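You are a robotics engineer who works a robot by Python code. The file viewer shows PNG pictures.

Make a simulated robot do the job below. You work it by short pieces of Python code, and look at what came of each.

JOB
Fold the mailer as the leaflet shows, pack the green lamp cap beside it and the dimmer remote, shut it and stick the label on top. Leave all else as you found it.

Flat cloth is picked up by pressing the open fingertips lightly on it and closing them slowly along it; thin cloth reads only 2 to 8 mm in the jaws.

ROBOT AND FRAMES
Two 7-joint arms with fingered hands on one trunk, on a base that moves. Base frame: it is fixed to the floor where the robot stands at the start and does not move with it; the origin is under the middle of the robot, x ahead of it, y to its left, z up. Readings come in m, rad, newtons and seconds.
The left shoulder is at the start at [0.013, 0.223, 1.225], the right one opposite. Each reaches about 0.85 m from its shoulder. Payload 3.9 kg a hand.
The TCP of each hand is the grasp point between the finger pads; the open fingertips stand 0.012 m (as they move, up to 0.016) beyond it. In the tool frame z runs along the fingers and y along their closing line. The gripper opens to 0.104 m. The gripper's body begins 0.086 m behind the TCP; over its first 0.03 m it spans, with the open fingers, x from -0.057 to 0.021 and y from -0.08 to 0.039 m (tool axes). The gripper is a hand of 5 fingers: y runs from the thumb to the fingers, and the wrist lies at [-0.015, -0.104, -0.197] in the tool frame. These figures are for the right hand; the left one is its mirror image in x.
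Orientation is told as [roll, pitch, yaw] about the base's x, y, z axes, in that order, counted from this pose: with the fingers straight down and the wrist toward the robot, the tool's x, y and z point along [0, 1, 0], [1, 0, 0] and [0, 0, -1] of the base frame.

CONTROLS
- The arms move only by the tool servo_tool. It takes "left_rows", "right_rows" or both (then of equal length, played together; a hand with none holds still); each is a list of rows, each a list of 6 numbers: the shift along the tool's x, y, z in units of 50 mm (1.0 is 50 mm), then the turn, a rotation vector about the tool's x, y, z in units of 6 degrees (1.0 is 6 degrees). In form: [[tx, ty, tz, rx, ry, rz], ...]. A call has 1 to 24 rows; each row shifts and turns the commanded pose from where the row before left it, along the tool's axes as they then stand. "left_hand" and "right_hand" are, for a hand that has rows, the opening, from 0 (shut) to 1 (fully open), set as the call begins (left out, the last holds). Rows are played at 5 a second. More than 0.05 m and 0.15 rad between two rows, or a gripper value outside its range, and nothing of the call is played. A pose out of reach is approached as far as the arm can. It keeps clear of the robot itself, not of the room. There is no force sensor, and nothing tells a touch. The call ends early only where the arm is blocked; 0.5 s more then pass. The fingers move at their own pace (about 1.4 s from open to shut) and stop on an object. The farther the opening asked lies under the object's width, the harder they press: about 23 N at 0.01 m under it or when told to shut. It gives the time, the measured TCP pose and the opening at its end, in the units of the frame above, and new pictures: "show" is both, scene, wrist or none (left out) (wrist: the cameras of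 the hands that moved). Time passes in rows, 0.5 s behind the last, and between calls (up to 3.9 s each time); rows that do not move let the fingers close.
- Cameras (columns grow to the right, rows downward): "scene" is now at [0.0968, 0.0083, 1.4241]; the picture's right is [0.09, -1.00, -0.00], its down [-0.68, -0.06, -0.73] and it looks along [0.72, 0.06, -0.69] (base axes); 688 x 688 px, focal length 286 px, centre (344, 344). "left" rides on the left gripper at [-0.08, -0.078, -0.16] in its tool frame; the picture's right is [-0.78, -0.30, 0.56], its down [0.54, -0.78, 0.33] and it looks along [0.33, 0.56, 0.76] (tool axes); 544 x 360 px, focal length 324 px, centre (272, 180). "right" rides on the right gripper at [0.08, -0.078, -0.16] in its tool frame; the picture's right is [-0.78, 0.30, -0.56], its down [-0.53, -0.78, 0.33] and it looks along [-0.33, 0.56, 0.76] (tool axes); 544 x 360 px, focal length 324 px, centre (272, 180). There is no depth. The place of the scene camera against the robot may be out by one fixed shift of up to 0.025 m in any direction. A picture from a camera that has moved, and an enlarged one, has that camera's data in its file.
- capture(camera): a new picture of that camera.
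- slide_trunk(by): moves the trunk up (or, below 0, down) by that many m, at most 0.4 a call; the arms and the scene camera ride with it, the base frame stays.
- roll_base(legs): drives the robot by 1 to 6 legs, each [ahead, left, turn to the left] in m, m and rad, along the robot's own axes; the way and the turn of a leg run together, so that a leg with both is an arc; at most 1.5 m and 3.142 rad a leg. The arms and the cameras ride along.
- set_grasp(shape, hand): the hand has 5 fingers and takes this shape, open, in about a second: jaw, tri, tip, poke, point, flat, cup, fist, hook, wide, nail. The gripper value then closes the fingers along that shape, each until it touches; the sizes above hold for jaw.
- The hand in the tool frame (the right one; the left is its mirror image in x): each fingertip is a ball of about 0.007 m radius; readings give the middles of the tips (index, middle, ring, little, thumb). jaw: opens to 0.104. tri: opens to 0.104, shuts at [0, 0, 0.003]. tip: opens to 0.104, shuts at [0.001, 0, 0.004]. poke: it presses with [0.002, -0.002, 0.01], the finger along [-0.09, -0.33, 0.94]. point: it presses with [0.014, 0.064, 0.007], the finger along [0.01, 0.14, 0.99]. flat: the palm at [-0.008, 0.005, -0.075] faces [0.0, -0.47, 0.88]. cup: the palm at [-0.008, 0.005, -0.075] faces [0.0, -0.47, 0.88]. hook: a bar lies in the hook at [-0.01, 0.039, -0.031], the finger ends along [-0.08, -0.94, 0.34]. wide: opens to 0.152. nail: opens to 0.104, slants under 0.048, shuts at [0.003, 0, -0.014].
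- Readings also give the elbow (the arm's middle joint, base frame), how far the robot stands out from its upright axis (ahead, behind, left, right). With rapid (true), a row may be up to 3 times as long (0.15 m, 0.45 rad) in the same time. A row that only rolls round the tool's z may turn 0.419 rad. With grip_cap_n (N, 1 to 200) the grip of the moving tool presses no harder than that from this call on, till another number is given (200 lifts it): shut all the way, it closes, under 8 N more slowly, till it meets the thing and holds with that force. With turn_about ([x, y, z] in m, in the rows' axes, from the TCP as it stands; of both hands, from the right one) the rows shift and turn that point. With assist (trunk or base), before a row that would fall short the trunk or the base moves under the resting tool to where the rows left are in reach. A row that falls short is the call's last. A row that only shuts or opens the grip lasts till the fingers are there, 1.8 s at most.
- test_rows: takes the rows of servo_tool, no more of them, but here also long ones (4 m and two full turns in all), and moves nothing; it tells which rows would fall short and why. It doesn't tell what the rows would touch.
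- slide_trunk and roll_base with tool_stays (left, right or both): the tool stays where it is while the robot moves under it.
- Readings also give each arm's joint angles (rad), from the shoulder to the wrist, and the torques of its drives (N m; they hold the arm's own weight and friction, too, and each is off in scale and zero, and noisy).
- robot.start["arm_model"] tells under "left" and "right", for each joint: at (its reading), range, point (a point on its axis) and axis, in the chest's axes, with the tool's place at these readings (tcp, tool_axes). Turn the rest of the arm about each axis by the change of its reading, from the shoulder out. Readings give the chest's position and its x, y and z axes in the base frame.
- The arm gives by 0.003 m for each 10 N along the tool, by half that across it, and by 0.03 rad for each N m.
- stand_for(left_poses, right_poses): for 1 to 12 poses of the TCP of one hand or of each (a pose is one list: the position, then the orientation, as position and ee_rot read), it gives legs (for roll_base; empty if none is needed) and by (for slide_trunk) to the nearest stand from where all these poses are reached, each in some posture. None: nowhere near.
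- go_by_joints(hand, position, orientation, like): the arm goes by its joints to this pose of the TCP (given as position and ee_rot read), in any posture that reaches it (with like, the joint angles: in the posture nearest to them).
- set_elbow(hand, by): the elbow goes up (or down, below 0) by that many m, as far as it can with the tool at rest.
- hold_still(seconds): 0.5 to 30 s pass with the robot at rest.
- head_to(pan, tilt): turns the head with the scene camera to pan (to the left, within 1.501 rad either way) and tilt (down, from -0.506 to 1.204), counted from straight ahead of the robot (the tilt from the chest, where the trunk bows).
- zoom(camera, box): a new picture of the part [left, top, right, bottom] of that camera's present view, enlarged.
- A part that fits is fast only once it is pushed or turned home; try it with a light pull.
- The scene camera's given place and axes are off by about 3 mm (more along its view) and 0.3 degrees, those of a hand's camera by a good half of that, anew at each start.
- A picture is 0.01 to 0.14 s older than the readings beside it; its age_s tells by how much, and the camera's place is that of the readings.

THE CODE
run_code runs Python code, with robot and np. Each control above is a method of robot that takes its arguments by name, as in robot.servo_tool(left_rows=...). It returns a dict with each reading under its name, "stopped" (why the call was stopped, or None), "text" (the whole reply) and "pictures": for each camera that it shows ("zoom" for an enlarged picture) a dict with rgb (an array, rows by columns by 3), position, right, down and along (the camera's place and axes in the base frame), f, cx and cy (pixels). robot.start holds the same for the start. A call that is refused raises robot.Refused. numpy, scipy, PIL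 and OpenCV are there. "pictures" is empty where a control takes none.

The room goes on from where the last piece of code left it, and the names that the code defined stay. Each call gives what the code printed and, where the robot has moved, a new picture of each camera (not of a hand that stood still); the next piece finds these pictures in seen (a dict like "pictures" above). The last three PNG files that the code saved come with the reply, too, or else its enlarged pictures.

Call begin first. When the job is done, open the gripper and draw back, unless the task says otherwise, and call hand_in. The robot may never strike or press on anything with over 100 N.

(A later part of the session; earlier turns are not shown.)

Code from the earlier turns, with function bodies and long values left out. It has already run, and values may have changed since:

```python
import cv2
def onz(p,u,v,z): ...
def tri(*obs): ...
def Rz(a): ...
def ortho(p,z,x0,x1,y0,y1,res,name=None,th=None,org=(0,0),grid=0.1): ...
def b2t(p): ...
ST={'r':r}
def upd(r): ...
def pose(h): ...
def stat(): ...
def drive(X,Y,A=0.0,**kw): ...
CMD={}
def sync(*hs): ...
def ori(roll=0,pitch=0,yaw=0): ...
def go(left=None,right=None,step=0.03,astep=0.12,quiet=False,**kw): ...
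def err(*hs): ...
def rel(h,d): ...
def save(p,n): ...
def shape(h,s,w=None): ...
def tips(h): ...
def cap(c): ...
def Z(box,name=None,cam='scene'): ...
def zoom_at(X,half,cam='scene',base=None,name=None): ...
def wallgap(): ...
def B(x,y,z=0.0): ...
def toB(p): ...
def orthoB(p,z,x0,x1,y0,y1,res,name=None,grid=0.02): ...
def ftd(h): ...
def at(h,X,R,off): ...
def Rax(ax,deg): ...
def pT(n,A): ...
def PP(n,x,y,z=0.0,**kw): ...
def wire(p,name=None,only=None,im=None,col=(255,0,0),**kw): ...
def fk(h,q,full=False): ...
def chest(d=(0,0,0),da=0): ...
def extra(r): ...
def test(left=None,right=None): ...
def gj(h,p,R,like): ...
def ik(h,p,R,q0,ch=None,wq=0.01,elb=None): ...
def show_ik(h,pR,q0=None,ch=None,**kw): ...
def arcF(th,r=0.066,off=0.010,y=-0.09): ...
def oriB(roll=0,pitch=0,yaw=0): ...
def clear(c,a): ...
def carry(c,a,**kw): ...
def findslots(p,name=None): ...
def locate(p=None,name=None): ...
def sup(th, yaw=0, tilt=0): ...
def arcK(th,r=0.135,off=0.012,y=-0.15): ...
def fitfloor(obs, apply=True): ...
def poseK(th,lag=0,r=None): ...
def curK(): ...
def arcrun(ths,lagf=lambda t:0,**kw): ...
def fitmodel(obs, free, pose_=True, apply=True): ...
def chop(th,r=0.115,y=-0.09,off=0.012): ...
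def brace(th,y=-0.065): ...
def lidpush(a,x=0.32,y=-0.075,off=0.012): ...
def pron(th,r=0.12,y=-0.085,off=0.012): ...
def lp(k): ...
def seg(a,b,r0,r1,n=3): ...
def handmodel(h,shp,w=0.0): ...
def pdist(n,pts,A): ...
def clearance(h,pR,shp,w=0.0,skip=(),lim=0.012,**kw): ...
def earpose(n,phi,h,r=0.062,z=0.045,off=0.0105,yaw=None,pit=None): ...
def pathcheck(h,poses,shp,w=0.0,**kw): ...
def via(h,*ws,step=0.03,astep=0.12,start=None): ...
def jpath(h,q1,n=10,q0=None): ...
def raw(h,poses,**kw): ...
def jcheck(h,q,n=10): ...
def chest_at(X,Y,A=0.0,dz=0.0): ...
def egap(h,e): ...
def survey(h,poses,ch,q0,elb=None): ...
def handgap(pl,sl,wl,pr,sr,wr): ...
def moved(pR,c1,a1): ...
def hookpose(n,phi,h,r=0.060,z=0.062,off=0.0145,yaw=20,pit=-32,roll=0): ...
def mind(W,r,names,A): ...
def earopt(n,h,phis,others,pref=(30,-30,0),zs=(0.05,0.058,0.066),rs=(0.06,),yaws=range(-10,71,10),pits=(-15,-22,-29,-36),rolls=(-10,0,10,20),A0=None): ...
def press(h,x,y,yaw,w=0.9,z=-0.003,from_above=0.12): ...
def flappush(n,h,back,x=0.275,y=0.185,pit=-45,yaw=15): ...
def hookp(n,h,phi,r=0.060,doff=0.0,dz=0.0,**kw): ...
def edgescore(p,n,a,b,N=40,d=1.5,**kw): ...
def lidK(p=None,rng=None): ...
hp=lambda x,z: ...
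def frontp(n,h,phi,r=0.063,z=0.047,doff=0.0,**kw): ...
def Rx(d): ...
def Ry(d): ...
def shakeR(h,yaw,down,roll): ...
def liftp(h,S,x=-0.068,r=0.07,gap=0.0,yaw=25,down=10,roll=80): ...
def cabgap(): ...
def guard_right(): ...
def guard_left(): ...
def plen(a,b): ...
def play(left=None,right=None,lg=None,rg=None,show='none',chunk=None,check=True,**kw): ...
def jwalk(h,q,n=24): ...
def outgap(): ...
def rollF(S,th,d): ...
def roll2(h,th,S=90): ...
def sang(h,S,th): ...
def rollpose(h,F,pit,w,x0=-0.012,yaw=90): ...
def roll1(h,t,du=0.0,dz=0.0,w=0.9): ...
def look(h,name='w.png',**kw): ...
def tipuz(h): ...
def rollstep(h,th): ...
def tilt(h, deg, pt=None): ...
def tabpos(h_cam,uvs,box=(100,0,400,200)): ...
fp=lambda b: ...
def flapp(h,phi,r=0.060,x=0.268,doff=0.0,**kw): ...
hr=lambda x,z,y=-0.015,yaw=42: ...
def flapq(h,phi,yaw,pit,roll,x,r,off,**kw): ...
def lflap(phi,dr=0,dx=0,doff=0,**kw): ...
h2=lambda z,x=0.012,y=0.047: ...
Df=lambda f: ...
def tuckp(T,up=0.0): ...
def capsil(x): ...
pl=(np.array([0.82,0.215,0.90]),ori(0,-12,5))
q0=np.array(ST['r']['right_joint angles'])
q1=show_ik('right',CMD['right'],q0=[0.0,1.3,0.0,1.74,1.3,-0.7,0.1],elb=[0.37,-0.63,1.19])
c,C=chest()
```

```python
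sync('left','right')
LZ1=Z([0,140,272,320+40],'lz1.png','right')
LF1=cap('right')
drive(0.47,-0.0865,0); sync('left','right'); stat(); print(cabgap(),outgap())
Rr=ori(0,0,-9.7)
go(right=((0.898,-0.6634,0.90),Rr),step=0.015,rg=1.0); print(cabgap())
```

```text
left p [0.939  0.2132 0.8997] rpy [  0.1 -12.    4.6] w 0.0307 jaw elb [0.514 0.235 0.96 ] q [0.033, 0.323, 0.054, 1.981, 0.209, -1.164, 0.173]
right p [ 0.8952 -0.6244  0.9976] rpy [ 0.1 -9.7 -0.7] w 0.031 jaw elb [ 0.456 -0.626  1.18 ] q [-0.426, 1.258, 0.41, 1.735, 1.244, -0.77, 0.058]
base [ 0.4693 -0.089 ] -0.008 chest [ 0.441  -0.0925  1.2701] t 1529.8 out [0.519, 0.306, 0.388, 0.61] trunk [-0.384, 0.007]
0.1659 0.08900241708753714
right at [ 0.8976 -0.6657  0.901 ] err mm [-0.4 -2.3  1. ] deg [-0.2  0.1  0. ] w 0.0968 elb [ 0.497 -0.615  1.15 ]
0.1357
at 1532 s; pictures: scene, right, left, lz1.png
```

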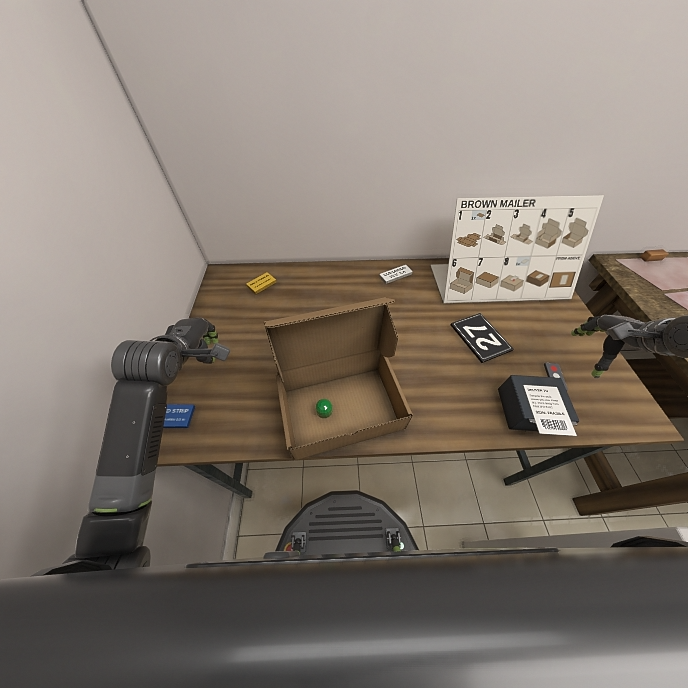

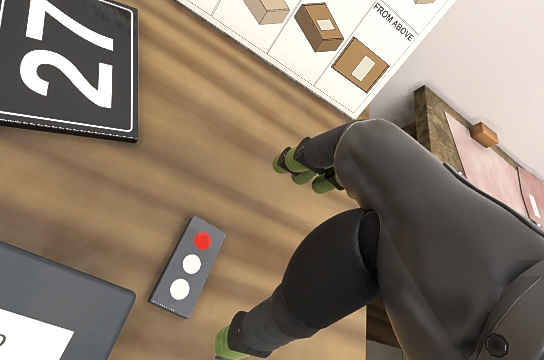

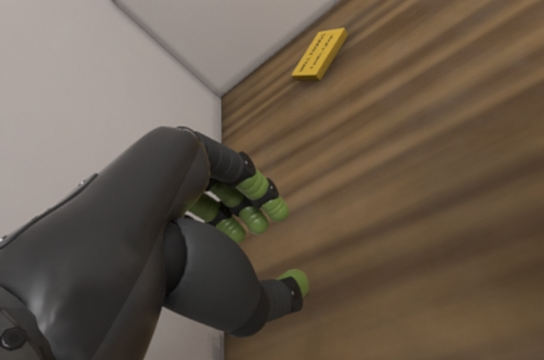

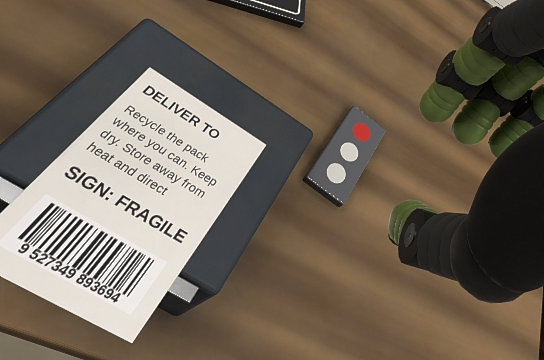

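```python
RZ=Z([110,195,280,340],'rz.png','right')
ortho(RZ,0.7883,0.83,0.96,-0.72,-0.60,0.0002,'o.png',grid=0.01)
print(tips('right'))
```

```text
[[ 0.955  -0.6696  0.8985]
 [ 0.9537 -0.6872  0.8974]
 [ 0.9516 -0.7034  0.9012]
 [ 0.9463 -0.7171  0.9202]
 [ 0.8389 -0.6557  0.9007]]
at 1534 s; pictures: rz.png, o.png
```

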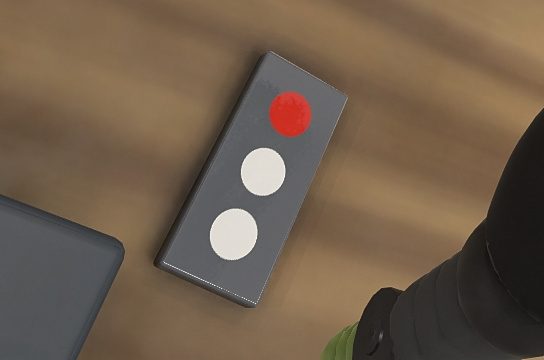

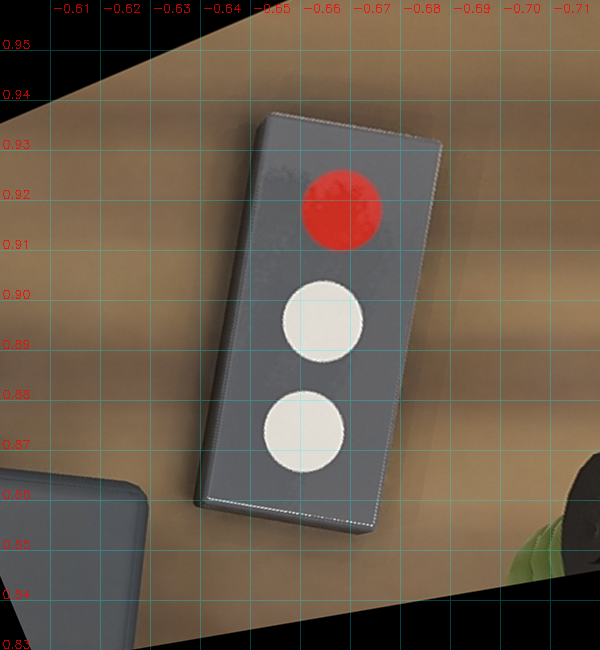

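```python
RC=np.array([0.896,-0.6645])
go(right=((RC[0],RC[1]+0.0015,0.82),Rr),step=0.012,rg=0.92); print(cabgap())
go(right=((RC[0],RC[1]+0.0015,0.800),Rr),step=0.005); print(tips('right')); print(cabgap())
print((tips('right')-pose('right')[0])@pose('right')[1])
```

```text
right at [ 0.8943 -0.6654  0.8223] err mm [-1.7 -2.4  2.3] deg [ 0.   0.1 -0. ] w 0.0963 elb [ 0.507 -0.595  1.106]
0.09220000000000012
right at [ 0.8944 -0.6657  0.801 ] err mm [-1.6 -2.7  1. ] deg [ 0.   0.1 -0. ] w 0.0963 elb [ 0.51  -0.585  1.098]
[[ 0.95   -0.6696  0.7971]
 [ 0.9474 -0.6861  0.7972]
 [ 0.9447 -0.7025  0.8012]
 [ 0.941  -0.7176  0.8189]
 [ 0.8391 -0.6565  0.7986]]
0.08420000000000011
[[ 0.0055  0.0555  0.0038]
 [-0.0112  0.0557  0.0037]
 [-0.0278  0.0558 -0.0003]
 [-0.0433  0.0547 -0.018 ]
 [-0.0003 -0.0561  0.0025]]
at 1540 s; pictures: scene, right
```

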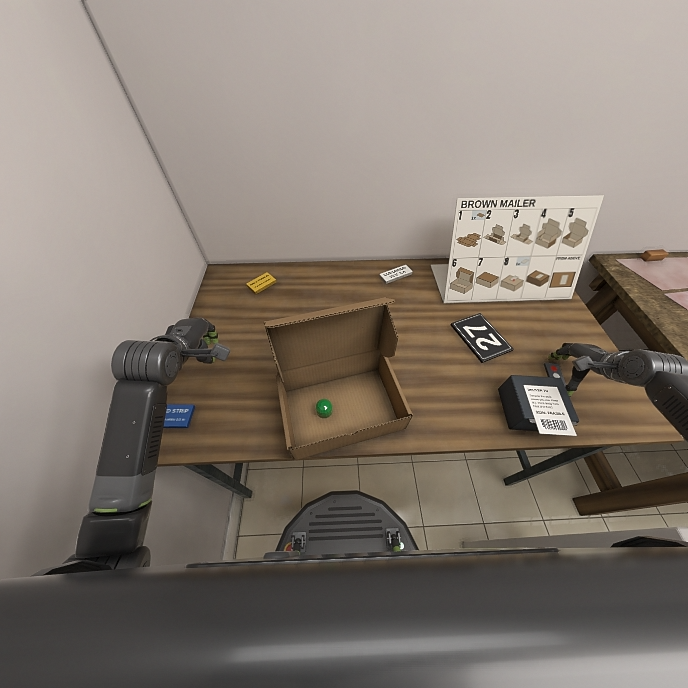

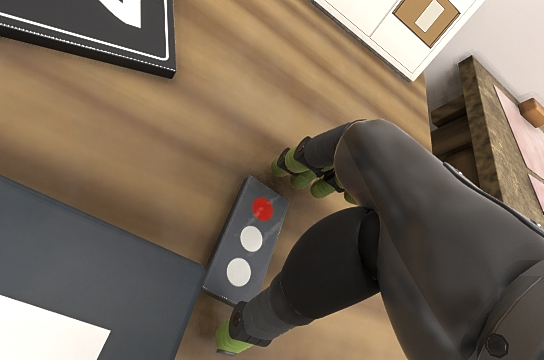

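```python
Rr2=Rz(np.radians(-9.7))@ori(0,-0.8,0)
go(right=((RC[0]+0.0015,RC[1]+0.003,0.793),Rr2),step=0.003,rg=0.86); print(tips('right')[[0,1,4]])
dz=0.7875-tips('right')[[0,1,4],2].mean()
go(right=rel('right',(0,0,dz)),step=0.002); print(tips('right')[[0,1,4]])
play(right=[CMD['right']]*8,rg=0.55,grip_cap_n=12); stat(); print(tips('right')[[0,1,4]])
```

```text
right at [ 0.8986 -0.6652  0.7969] err mm [ 1.1 -3.7  3.9] deg [ 0.1 -0.3 -0. ] w 0.0945 elb [ 0.512 -0.583  1.09 ]
[[ 0.9439 -0.6673  0.7924]
 [ 0.9449 -0.6843  0.7927]
 [ 0.8553 -0.6573  0.7908]]
right at [ 0.8987 -0.6637  0.7946] err mm [ 1.2 -2.2  6. ] deg [ 0.  -0.5 -0.2] w 0.0949 elb [ 0.515 -0.583  1.093]
[[ 0.944  -0.666   0.7902]
 [ 0.945  -0.6829  0.7906]
 [ 0.854  -0.657   0.7885]]
left p [0.9364 0.2144 0.9014] rpy [  0.1 -12.    4.6] w 0.0307 jaw elb [0.509 0.237 0.969] q [0.026, 0.319, 0.051, 1.967, 0.204, -1.143, 0.173]
right p [ 0.8988 -0.6635  0.7945] rpy [ 0.1 -1.4 -9.9] w 0.0949 jaw elb [ 0.511 -0.579  1.092] q [0.093, 0.969, -0.22, 1.178, 1.093, -0.6, -0.084]
base [ 0.4692 -0.089 ] -0.008 chest [ 0.4396 -0.0908  1.2757] t 1543.4 out [0.517, 0.301, 0.387, 0.636] trunk [-0.391, 0.001]
[[ 0.9449 -0.6666  0.7903]
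 [ 0.9451 -0.6827  0.7906]
 [ 0.8542 -0.6567  0.7883]]
at 1543 s; pictures: scene, right
```

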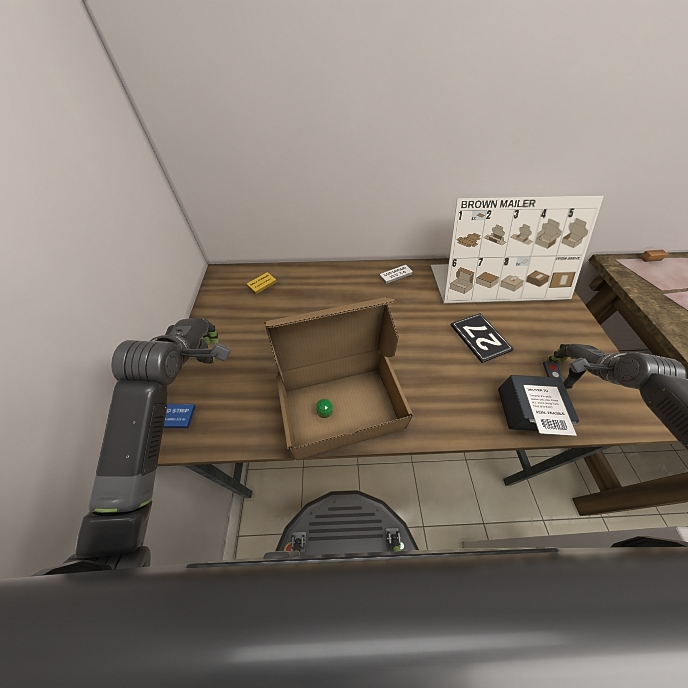

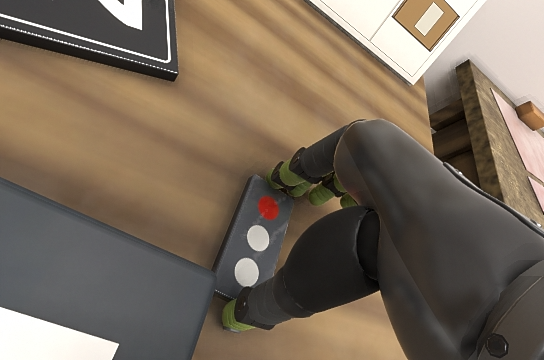

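```python
print(ST['r']['text'][:1500])
Rr2=Rz(np.radians(-9.7))@ori(0,-0.3,0)
go(right=((RC[0]+0.0005,RC[1]+0.003,0.7925),Rr2),step=0.003,rg=1.0)
play(right=[CMD['right']]*4); err('right'); print(tips('right')[[0,1,4]])
RZ=Z([190,160,330,340],'rz.png','right')
```

```text
time_s: 1543.4
left_position: [0.9606, -0.0086, 0.9014]
left_ee_rot: [0.002, -0.21, -0.154]
left_width: 0.0307
left_shape: jaw
left_fingertips: [[-0.0058, 0.0221, 0.0042], [0.0109, 0.0233, 0.0042], [0.0275, 0.0227, 0.0], [0.0416, 0.0257, -0.0122], [-0.0003, -0.0241, 0.0027]]
left_joint angles: [0.026, 0.319, 0.051, 1.967, 0.204, -1.143, 0.173]
left_joint torques: [6.92, 4.71, 1.18, 6.33, -0.23, 0.98, -0.04]
left_elbow: [0.5504, 0.1124, 0.9686]
right_position: [0.7205, -0.8538, 0.7945]
right_ee_rot: [0.002, -0.025, -0.406]
right_width: 0.0949
right_shape: jaw
right_fingertips: [[0.0048, 0.0458, 0.0054], [-0.011, 0.0488, 0.0051], [-0.0267, 0.0484, 0.0], [-0.0433, 0.049, -0.0148], [-0.001, -0.0453, 0.0051]]
right_joint angles: [0.093, 0.969, -0.22, 1.178, 1.093, -0.6, -0.084]
right_joint torques: [4.05, 11.55, 1.95, 2.44, -0.08, 0.11, -0.04]
right_elbow: [0.3633, -0.6815, 1.0924]
right joints allow a turn about the tool's z of: [2.269, -0.873]
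trunk travel left (down, up): [-0.391, 0.001]
robot x, y, heading: [0.4358, -0.1954, -0.242]
stands out: [0.517, 0.301, 0.387, 0.636]
chest position: [0.4066, -0.1903, 1.2757]
chest axes: [[0.9712, -0.2381, 0.0006], [0.2381, 0.9712, 0.0005], [-0.0007, -0.0003, 1.0]]
head pan, tilt: [-0.031, 0.949]
right at [ 0.8955 -0.6629  0.7936] err mm [-1.  -1.4  1.1] deg [ 0.1 -0.2 -0.2] w 0.0969 elb [ 0.511 -0.585  1.094]
right at [ 0.8956 -0.6629  0.7937] err mm [-0.9 -1.4  1.2] deg [ 0.1 -0.2 -0.2] w 0.1025 elb [ 0.511 -0.585  1.094]
[[ 0.9539 -0.6668  0.7909]
 [ 0.952  -0.6839  0.7906]
 [ 0.8364 -0.6522  0.7914]]
at 1545 s; pictures: scene, right, rz.png
```

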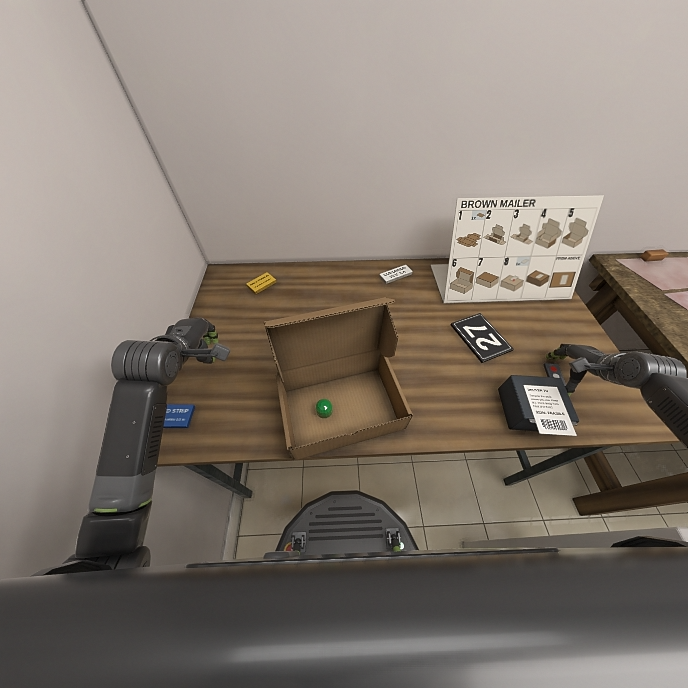

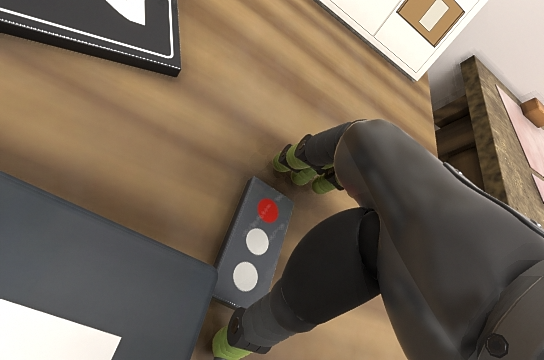

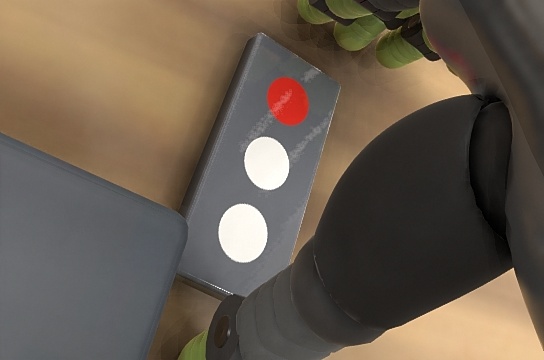

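```python
go(right=rel('right',(0.0005,0,-0.0014)),step=0.002); 
play(right=[CMD['right']]*10,rg=0.55,grip_cap_n=12); err('right'); print(tips('right')[[0,1,4]])
go(right=rel('right',(0,0,0.008)),step=0.002); print(tips('right')[[0,1,4]])
go(right=rel('right',(0,0,0.015)),step=0.004); print(tips('right')[[0,1,4]])
RZ=Z([190,160,330,340],'rz.png','right')
```

```text
right at [ 0.8941 -0.6629  0.7932] err mm [-2.9 -1.4  2.1] deg [ 0.1 -0.2 -0.2] w 0.1025 elb [ 0.512 -0.579  1.089]
right at [ 0.8941 -0.6629  0.7935] err mm [-2.9 -1.4  2.4] deg [ 0.1 -0.2 -0.2] w 0.0764 elb [ 0.513 -0.581  1.092]
[[ 0.9388 -0.6646  0.7897]
 [ 0.9371 -0.6819  0.7896]
 [ 0.8499 -0.6553  0.7899]]
right at [ 0.8955 -0.6638  0.8003] err mm [-1.5 -2.3  1.2] deg [ 0.1  0.1 -0.1] w 0.0763 elb [ 0.512 -0.584  1.094]
[[ 0.9402 -0.6656  0.7963]
 [ 0.9385 -0.6828  0.7963]
 [ 0.8514 -0.6563  0.7969]]
right at [ 0.8939 -0.6633  0.8153] err mm [-3.1 -1.8  1.2] deg [ 0.  -0.1 -0. ] w 0.0763 elb [ 0.505 -0.592  1.102]
[[ 0.9385 -0.665   0.8114]
 [ 0.9369 -0.6823  0.8114]
 [ 0.8497 -0.6558  0.8118]]
at 1551 s; pictures: scene, right, rz.png
```

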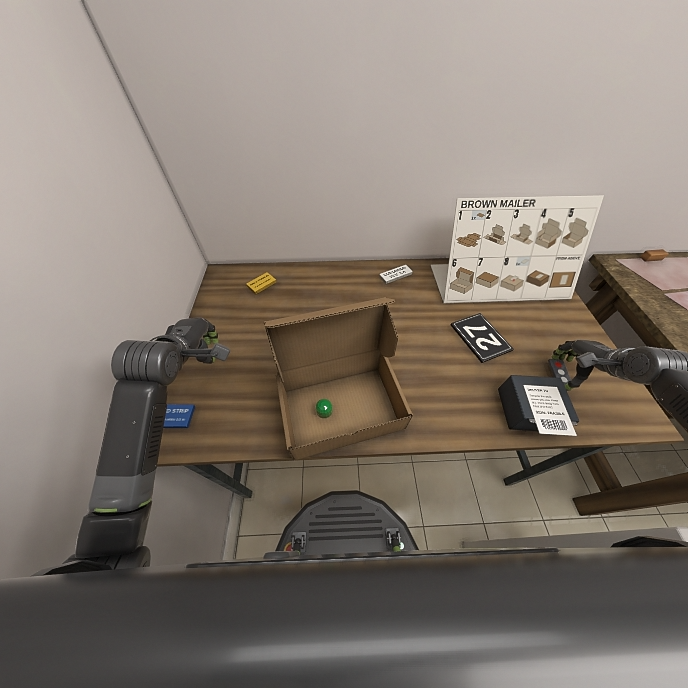

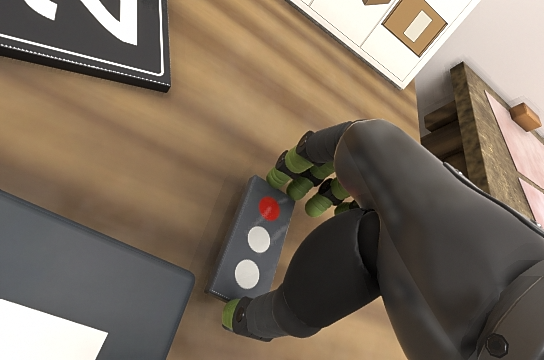

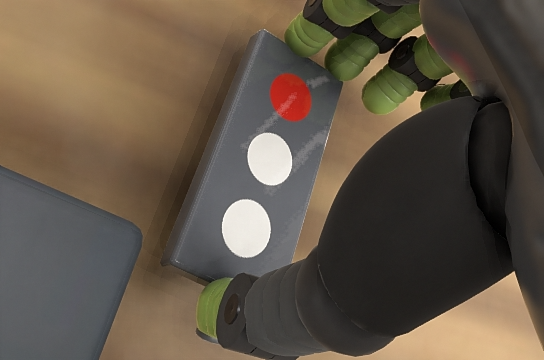

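```python
RZ0=RZ
Rb=oriB(0,-0.3,0)
wa=(np.array([0.91,-0.663,0.88]),Rr2); wb=(np.array([0.92,-0.55,0.885]),ori(0,0,0)); wc=(np.array([0.90,-0.36,0.895]),Rb)
P=via('right',wa,wb,wc,step=0.012)
print(pathcheck('right',P,'jaw',0.74,lim=0.04))
ch=chest_at(0.35,-0.0865,0)
wc2=(wc[0]+np.array([-0.12,0,0]),Rb)
wd=(B(-0.085,-0.18,0.115),Rb); we=(B(-0.075,-0.05,0.115),Rb); wf=(B(-0.005,-0.05,0.115),Rb); wg=(B(-0.002,-0.05,0.02),Rb)
P2=via('right',wd,we,wf,wg,start=wc2)
print(pathcheck('right',P2,'jaw',0.74,lim=0.04), clearance('right',wg,'jaw',0.95,lim=0.03))
survey('right',P[::6],chest(),ST['r']['right_joint angles']); print()
survey('right',P2[::2],ch,[0.1,0.6,-0.1,1.8,0.6,-1.1,-0.2])
```

```text
{'table': 34, 'dispenser': 6}
{'SR': 15, 'PR': 12, 'FR': 21, 'IR': 15, 'F': 17, 'DR': 11, 'D': 30, 'K': 28, 'KR': 25, 'floor': 9, 'table': 12} {'floor': (9, (0, -57, 3)), 'F': (20, (0, -55, -26)), 'K': (22, (8, 60, -36)), 'D': (24, (-46, 60, -58)), 'KR': (25, (-48, 37, -73)), 'SR': (27, (-49, 26, -80)), 'PR': (19, (-49, 26, -80)), 'IR': (17, (-48, 37, -73)), 'DR': (25, (-48, 37, -73)), 'table': 12}
[ 0.08  1.03 -0.2   1.27  1.07 -0.67  0.  ] 0.0 0.0 elb [ 0.509 -0.593  1.105] gap 0.085 wr [ 0.793 -0.659  1.022]
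[ 0.09  1.1  -0.17  1.39  1.07 -0.78  0.09] 0.0 0.0 elb [ 0.509 -0.606  1.128] gap 0.108 wr [ 0.805 -0.65   1.077]
[ 0.1   1.07 -0.21  1.56  0.96 -0.84  0.18] 0.0 0.0 elb [ 0.511 -0.6    1.118] gap 0.098 wr [ 0.812 -0.593  1.081]
[ 0.11  1.02 -0.25  1.71  0.85 -0.91  0.26] 0.0 0.0 elb [ 0.515 -0.591  1.103] gap 0.083 wr [ 0.812 -0.534  1.084]
[ 0.14  0.94 -0.32  1.86  0.73 -1.    0.34] 0.0 0.0 elb [ 0.522 -0.576  1.083] gap 0.063 wr [ 0.806 -0.471  1.088]
[ 0.19  0.84 -0.4   1.96  0.62 -1.11  0.39] 0.0 0.0 elb [ 0.537 -0.554  1.059] gap 0.04 wr [ 0.801 -0.408  1.091]

[ 0.1   0.45 -0.13  2.    0.44 -1.35  0.1 ] 0.0 0.0 elb [ 0.41  -0.453  0.984] gap 0.038 wr [ 0.681 -0.372  1.093]
[ 0.14  0.36 -0.23  2.02  0.31 -1.4   0.17] 0.0 0.0 elb [ 0.423 -0.422  0.973] gap 0.065 wr [ 0.682 -0.321  1.095]
[ 0.16  0.26 -0.34  2.04  0.18 -1.44  0.23] 0.0 0.0 elb [ 0.428 -0.39   0.965] gap 0.096 wr [ 0.674 -0.269  1.095]
[ 0.17  0.16 -0.45  2.02  0.05 -1.48  0.29] 0.0 0.0 elb [ 0.434 -0.356  0.959] gap 0.129 wr [ 0.667 -0.218  1.095]
[ 0.24  0.09 -0.49  1.93  0.   -1.47  0.31] 0.0 0.0 elb [ 0.455 -0.331  0.963] gap 0.154 wr [ 0.686 -0.187  1.095]
[ 0.36  0.04 -0.48  1.75  0.02 -1.42  0.29] 0.0 0.0 elb [ 0.491 -0.317  0.975] gap 0.169 wr [ 0.731 -0.177  1.095]
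[ 0.31  0.05 -0.49  1.65  0.01 -1.27  0.3 ] 0.0 0.0 elb [ 0.477 -0.32   0.97 ] gap 0.166 wr [ 0.733 -0.176  1.047]
[ 0.28  0.05 -0.5   1.52 -0.01 -1.12  0.32] 0.0 0.0 elb [ 0.469 -0.319  0.967] gap 0.167 wr [ 0.734 -0.176  1.   ]
at 1551 s; pictures: none, as the robot has not moved
```

```python
wa=(np.array([0.905,-0.663,0.885]),Rr2); wb=(np.array([0.925,-0.56,0.892]),ori(0,0,0)); wc=(np.array([0.90,-0.37,0.895]),Rb)
P=via('right',wa,wb,wc,step=0.012)
print(pathcheck('right',P,'jaw',0.74,lim=0.04))
play(right=P[:8]); err('right'); print(cabgap())
play(right=P[8:],chunk=8); err('right'); print(cabgap())
RZ=Z([190,160,330,340],'rz.png','right')
```

```text
{'table': 35, 'dispenser': 12}
right at [ 0.909  -0.6418  0.8873] err mm [-0.5 -1.7  0.7] deg [-0.  -0.2  0. ] w 0.0763 elb [ 0.504 -0.607  1.136]
0.12250000000000011
right at [ 0.8994 -0.3714  0.8963] err mm [-0.6 -1.4  1.3] deg [ 0.2 -0.1 -0.1] w 0.0576 elb [ 0.535 -0.557  1.066]
0.05233303999093626
at 1560 s; pictures: scene, right, rz.png
```

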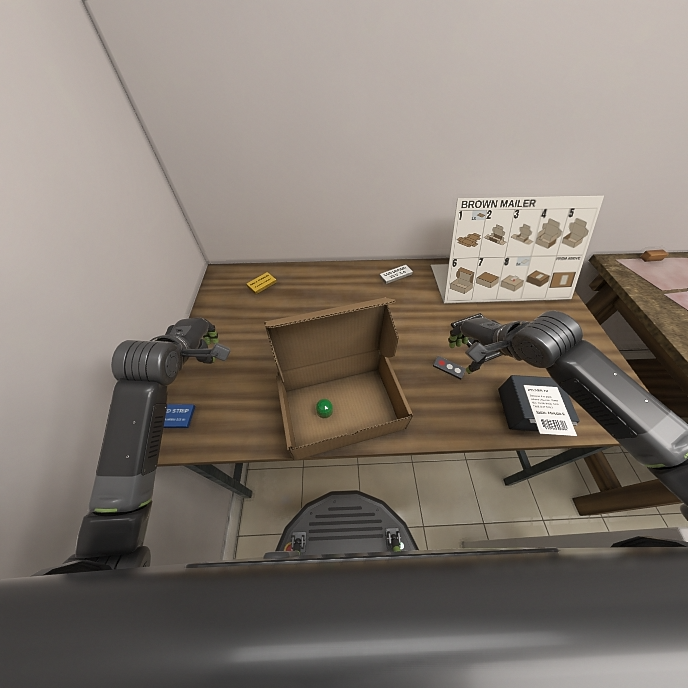

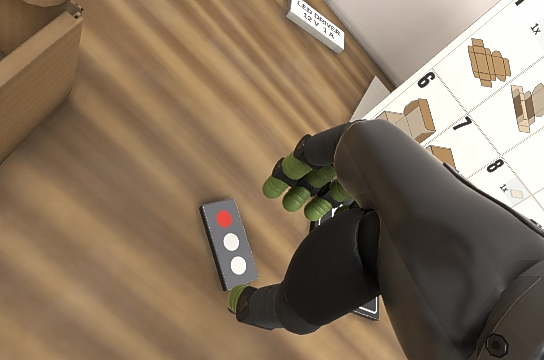

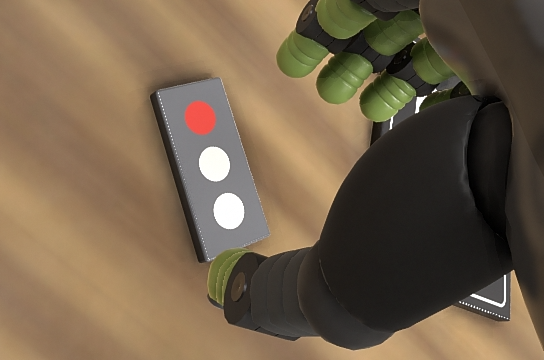

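```python
RZ=Z([170,180,300,310],'rz.png','right')
ortho(RZ,0.7883,0.85,0.98,-0.42,-0.29,0.0002,'o.png',grid=0.01)
s=cap('scene'); zoom_at((0.92,-0.38,0.78),70,'scene',base=s,name='z.png')
```

```text
at 1560 s; pictures: rz.png, o.png, z.png
```

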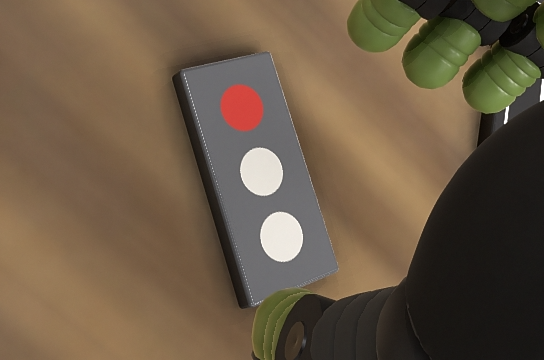

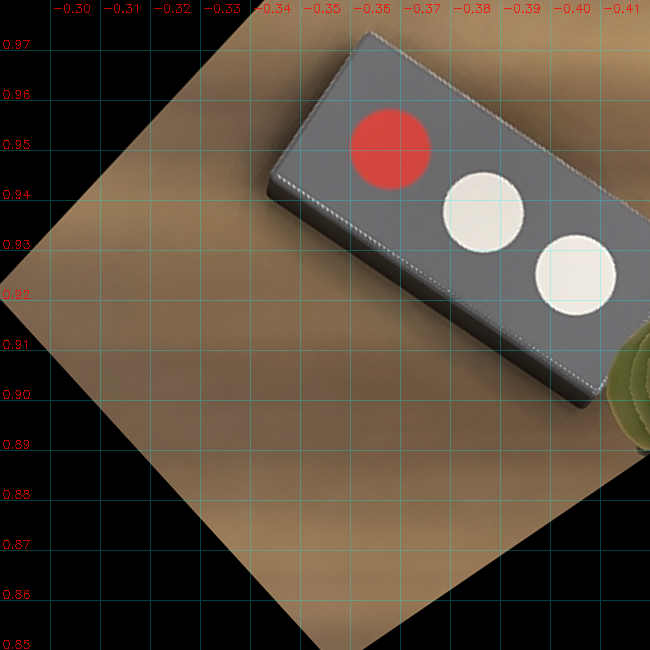

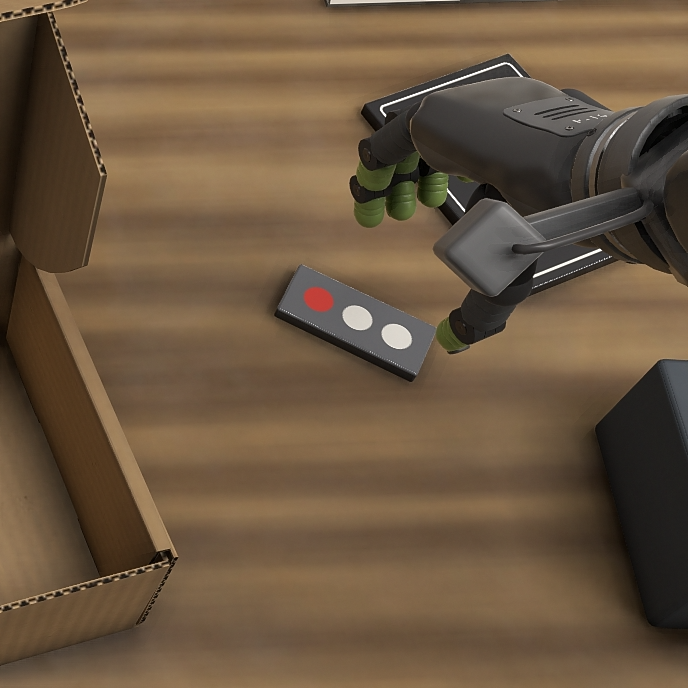

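```python
RC=np.array([0.9377,-0.3867]); Rn=ori(0,0,-34)
tg=[(np.array([RC[0],RC[1],z]),Rn) for z in (0.88,0.83,0.78)]
survey('right',tg,chest(),ST['r']['right_joint angles'])
shape('right','nail'); play(right=[CMD['right']]*6,rg=0.44,grip_cap_n=200)
go(right=(np.array([RC[0],RC[1],0.87]),Rn),step=0.012,astep=0.08); print(cabgap())
print(ST['r']['right_fingertips'],ST['r']['right_width'])
RZ=Z([200,150,380,330],'rz.png','right')
```

```text
[ 0.29  0.53 -0.42  1.83  0.06 -1.53  1.03] 0.0 0.0 elb [ 0.579 -0.473  1.009] gap 0.042 wr [ 0.843 -0.341  1.077]
[ 0.25  0.5  -0.45  1.71  0.   -1.39  1.07] 0.0 0.0 elb [ 0.568 -0.465  1.001] gap 0.04 wr [ 0.843 -0.341  1.027]
[ 0.23  0.47 -0.48  1.57 -0.05 -1.25  1.11] 0.0 0.0 elb [ 0.562 -0.454  0.994] gap 0.044 wr [ 0.843 -0.341  0.977]
right at [ 0.9345 -0.3882  0.8716] err mm [-3.2 -1.5  1.6] deg [ 0.1  0.  -0.1] w 0.0455 elb [ 0.574 -0.468  1.002]
0.046919890519887916
[[0.0007, 0.0296, -0.0146], [-0.0085, -0.0038, -0.0472], [-0.0252, -0.0076, -0.0557], [-0.0367, -0.0081, -0.0619], [0.0013, -0.0293, -0.0146]] 0.0455
at 1566 s; pictures: scene, right, rz.png
```

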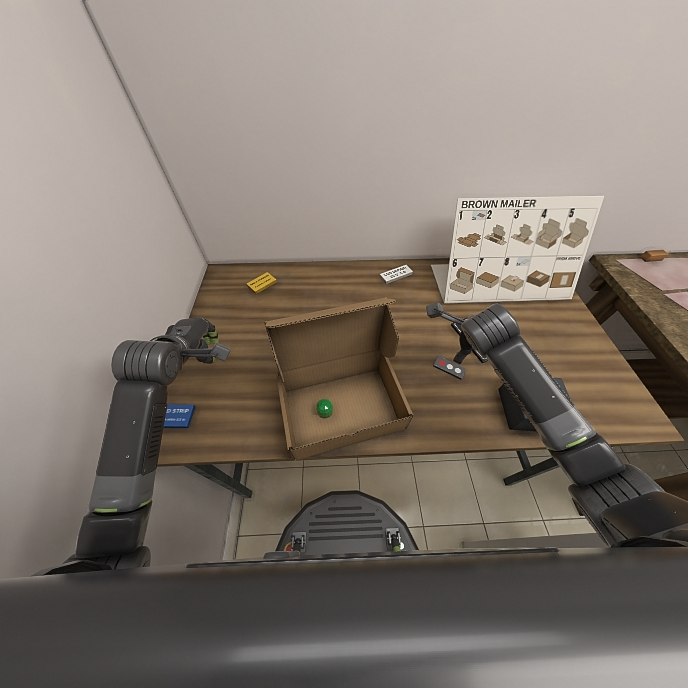

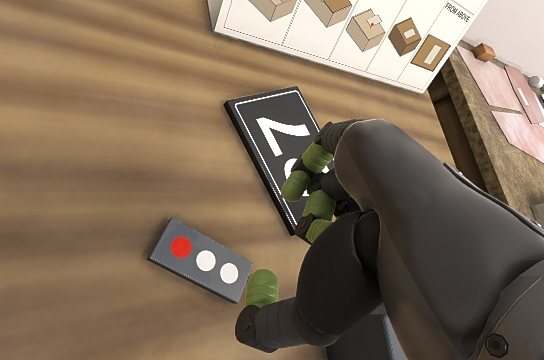

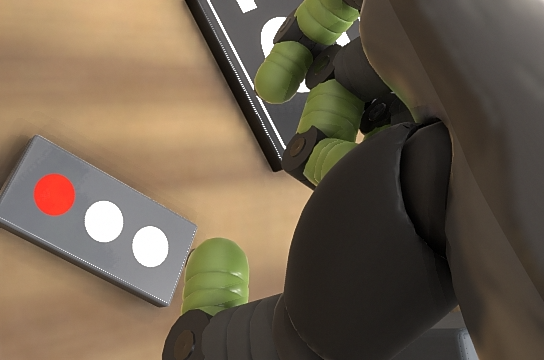

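```python
r=cap('right')
def blobs(p,z=0.7883):
    im=p['rgb'].astype(int); m=((im[...,0]>180)&(im[...,1]<110)&(im[...,2]<100)).astype(np.uint8)
    n,lab,st_,ce=cv2.connectedComponentsWithStats(m); i=1+st_[1:,4].argmax()
    return b2t(onz(p,ce[i][0]+.5,ce[i][1]+.5,z))
RZ=Z([130,200,290,320],'rz.png','right')
print(blobs(RZ))
for u,v in ((0,0),): pass
ortho(RZ,0.7883,0.89,0.99,-0.44,-0.33,0.0002,'o.png',grid=0.01)
go(right=(np.array([RC[0]+0.002,RC[1]+0.001,0.788]),Rn),step=0.012); print(cabgap()); print(tips('right')[[0,4]],tips('right')[[0,4]].mean(0))
```

```text
[ 0.947  -0.3678  0.7883]
right at [ 0.9376 -0.3869  0.7885] err mm [-2.1 -1.2  0.5] deg [ 0.1 -0.   0.2] w 0.0455 elb [ 0.561 -0.45   0.99 ]
0.05611705548930568
[[ 0.9625 -0.4028  0.8031]
 [ 0.9139 -0.3695  0.8031]] [ 0.9382 -0.3861  0.8031]
at 1568 s; pictures: scene, right, rz.png, o.png
```

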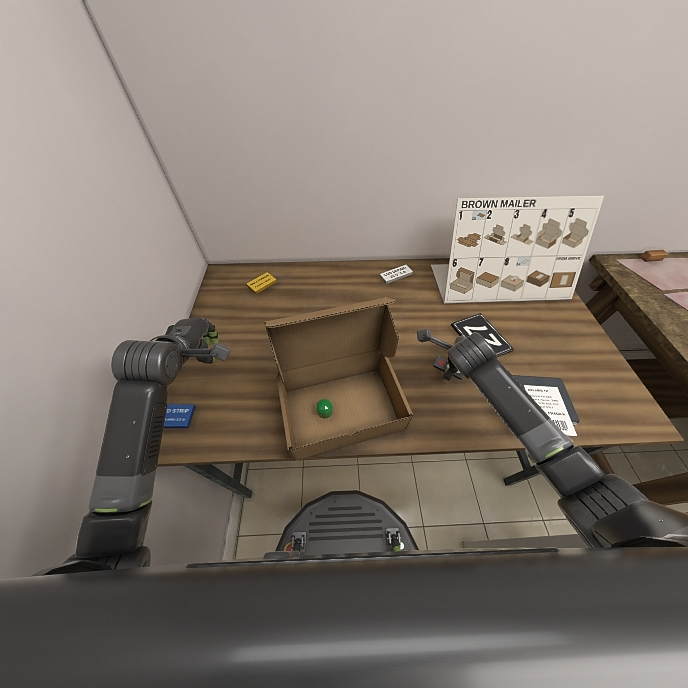

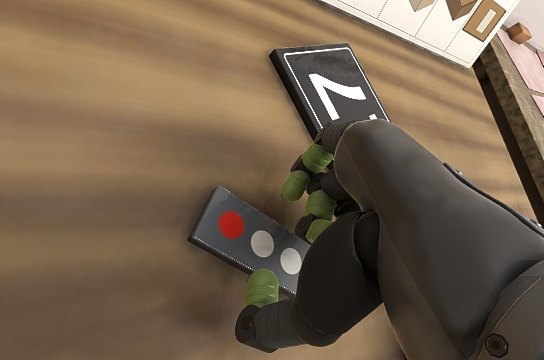

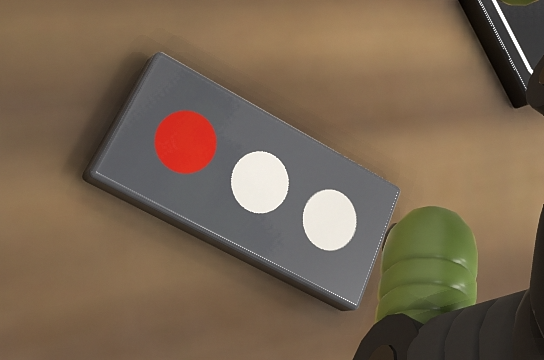

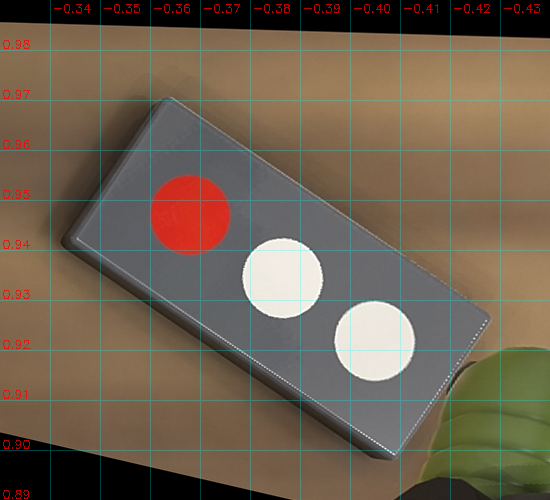

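```python
RZb=Z([170,170,330,300],'rz.png','right')
def redc(p):
    im=p['rgb'].astype(int); m=((im[...,0]>150)&(im[...,1]<100)&(im[...,2]<90)&(im[...,0]>2*im[...,1])).astype(np.uint8)
    n,lab,st_,ce=cv2.connectedComponentsWithStats(m); i=1+st_[1:,4].argmax(); return (p,ce[i][0]+.5,ce[i][1]+.5)
print(b2t(onz(*redc(RZb),0.7883)))
X,res=tri(redc(RZ),redc(RZb)); print(b2t(X),res)
ortho(RZb,0.7883,0.89,0.99,-0.44,-0.33,0.0002,'o.png',grid=0.01)
```

```text
[ 0.9475 -0.3678  0.7883]
[ 0.9471 -0.3672  0.7895] [np.float64(0.00023859338340319862), np.float64(0.0002385933834032659)]
at 1568 s; pictures: rz.png, o.png
```

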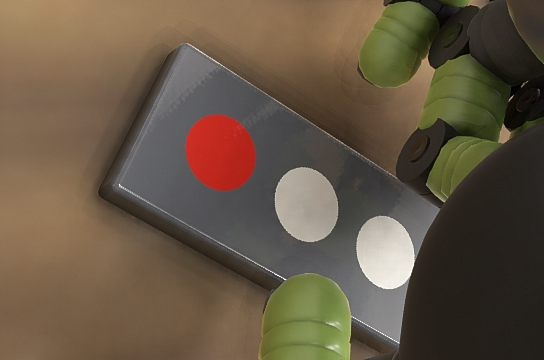

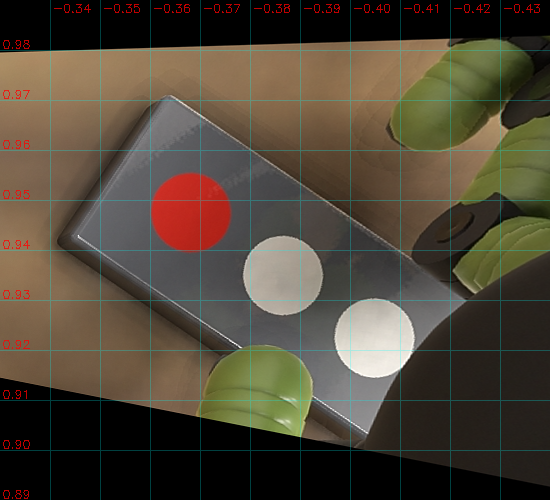

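```python
go(right=rel('right',(-0.003,0,-0.006)),step=0.003); print(tips('right')[[0,4]],tips('right')[[0,4]].mean(0))
for k in range(3):
    go(right=rel('right',(0,0,-0.003)),step=0.003); print(tips('right')[[0,4],2],tips('right')[[0,4]].mean(0))
RZc=Z([200,170,340,320],'rz.png','right')
```

```text
right at [ 0.9352 -0.3882  0.7823] err mm [-1.5 -2.5  0.3] deg [0.1 0.  0.1] w 0.0455 elb [ 0.556 -0.451  0.992]
[[ 0.9602 -0.4042  0.7969]
 [ 0.9116 -0.3708  0.7969]] [ 0.9359 -0.3875  0.7969]
right at [ 0.9352 -0.3875  0.7809] err mm [-1.5 -1.8  1.9] deg [ 0.1 -0.   0.2] w 0.0455 elb [ 0.556 -0.451  0.992]
[0.7955 0.7955] [ 0.9359 -0.3868  0.7955]
right at [ 0.9336 -0.3868  0.778 ] err mm [-3.1 -1.1  2. ] deg [ 0.1 -0.   0.2] w 0.0455 elb [ 0.554 -0.45   0.99 ]
[0.7926 0.7926] [ 0.9343 -0.386   0.7926]
right at [ 0.934  -0.3863  0.7752] err mm [-2.7 -0.6  2.2] deg [0.1 0.  0.1] w 0.0455 elb [ 0.554 -0.45   0.99 ]
[0.7898 0.7898] [ 0.9347 -0.3855  0.7898]
at 1570 s; pictures: scene, right, rz.png
```

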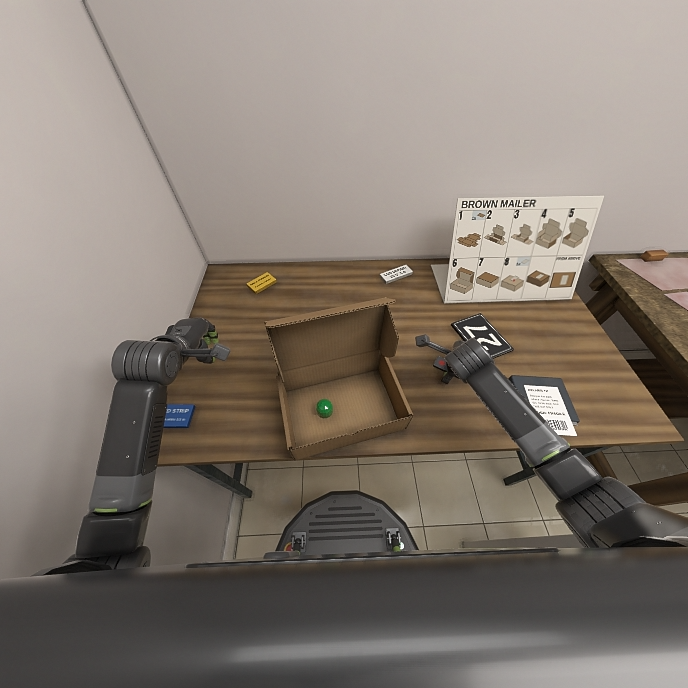

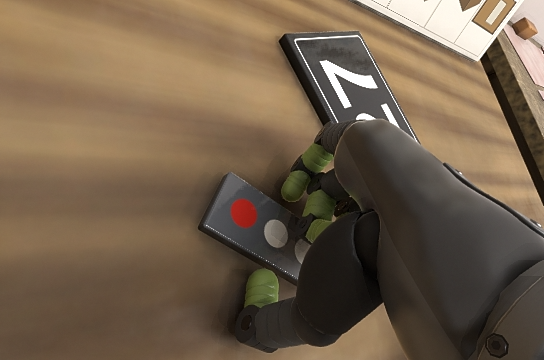

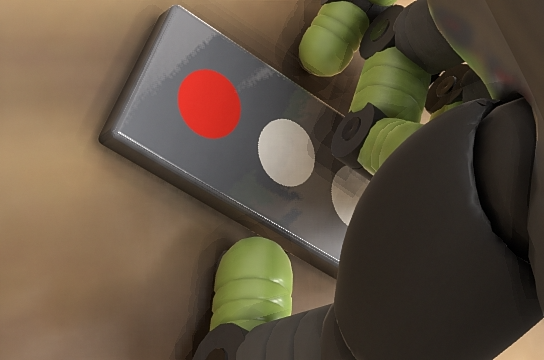

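```python
for k in range(4):
    z0=tips('right')[[0,4],2].mean()
    go(right=rel('right',(0,0,-0.0015)),step=0.003); z1=tips('right')[[0,4],2].mean(); print(tips('right')[[0,4],2],tips('right')[[0,4]].mean(0),ST['r']['right_joint torques'])
    if z1<0.7872 or (z0-z1<0.0006 and k>0): break
play(right=[CMD['right']]*12,rg=0.0,grip_cap_n=6); err('right'); print(tips('right')[[0,4]])
RZc=Z([200,170,340,320],'rz.png','right')
```

```text
right at [ 0.9349 -0.3876  0.7726] err mm [-1.8 -1.9  1.1] deg [ 0.1 -0.1  0.1] w 0.0455 elb [ 0.558 -0.45   0.989]
[0.7872 0.7872] [ 0.9356 -0.3868  0.7872] [8.67, 4.73, 1.81, 5.05, -0.5, 0.54, 0.01]
right at [ 0.9351 -0.3877  0.7725] err mm [-1.6 -2.   2.5] deg [ 0.1 -0.1  0.1] w 0.0455 elb [ 0.558 -0.45   0.989]
[0.7871 0.7871] [ 0.9357 -0.3869  0.7871] [8.24, 4.38, 1.58, 4.34, -0.31, 0.39, -0.01]
right at [ 0.935  -0.3872  0.7732] err mm [-1.7 -1.5  3.2] deg [ 0.1 -0.   0.2] w 0.032 elb [ 0.558 -0.45   0.989]
[[ 0.9545 -0.398   0.7873]
 [ 0.9164 -0.3728  0.7884]]
at 1574 s; pictures: scene, right, rz.png
```

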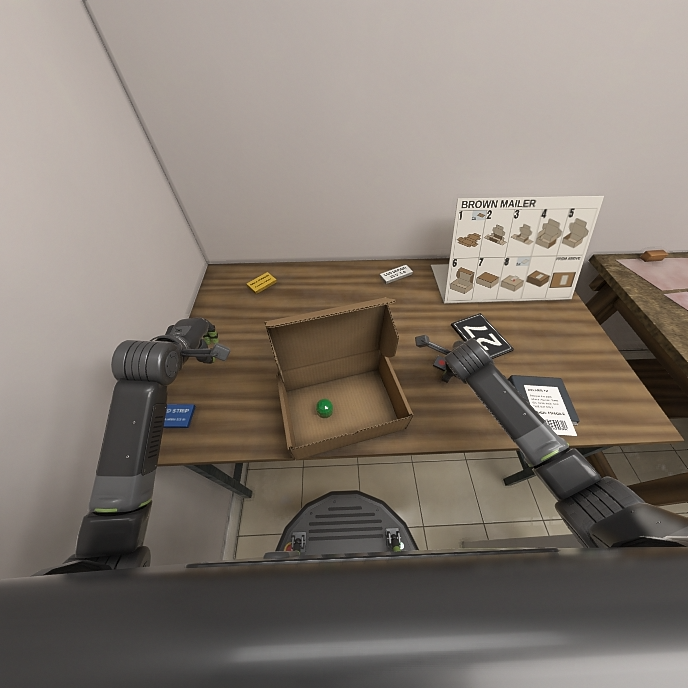

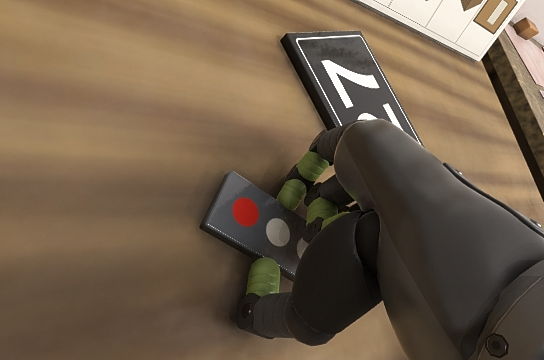

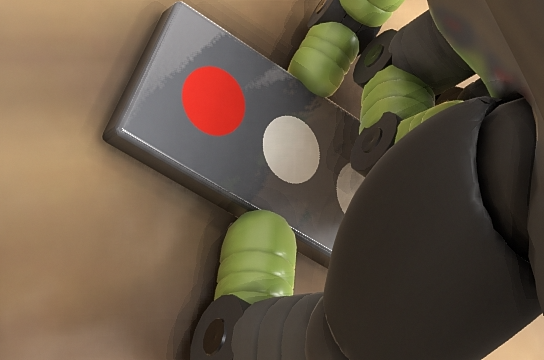

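```python
go(right=rel('right',(0,0,0.008)),step=0.004); go(right=rel('right',(0,0,0.006)),step=0.004)
def rdot():
    p=Z([200,170,340,320],None,'right'); return p,np.round(redc(p)[1:],1)
p0,d0=rdot(); print(d0)
for k in range(3):
    upd(robot.hold_still(seconds=3)); p1,d1=rdot(); print(d1,ST['r']['right_width'],ST['r']['right_fingertips'][0],ST['r']['right_fingertips'][4])
save(p0['rgb'],'a.png'); save(p1['rgb'],'b.png')
s=cap('scene'); zoom_at((0.935,-0.386,0.79),30,'scene',base=s,name='z.png')
```

```text
right at [ 0.9374 -0.3869  0.7787] err mm [ 0.7 -1.2  0.7] deg [ 0.1 -0.   0.2] w 0.0316 elb [ 0.558 -0.451  0.986]
right at [ 0.9351 -0.3868  0.784 ] err mm [-1.6 -1.1 -0. ] deg [0.1 0.  0.2] w 0.0316 elb [ 0.56  -0.452  0.99 ]
[212.7 100.5]
[212.7 100.5] 0.0316 [0.0019, 0.0222, -0.0141] [0.0017, -0.0234, -0.0152]
[212.7 100.5] 0.0316 [0.0019, 0.0222, -0.0141] [0.0017, -0.0234, -0.0152]
[213.  100.6] 0.0316 [0.0019, 0.0222, -0.0141] [0.0017, -0.0234, -0.0152]
at 1584 s; pictures: scene, right, a.png, b.png, z.png
```

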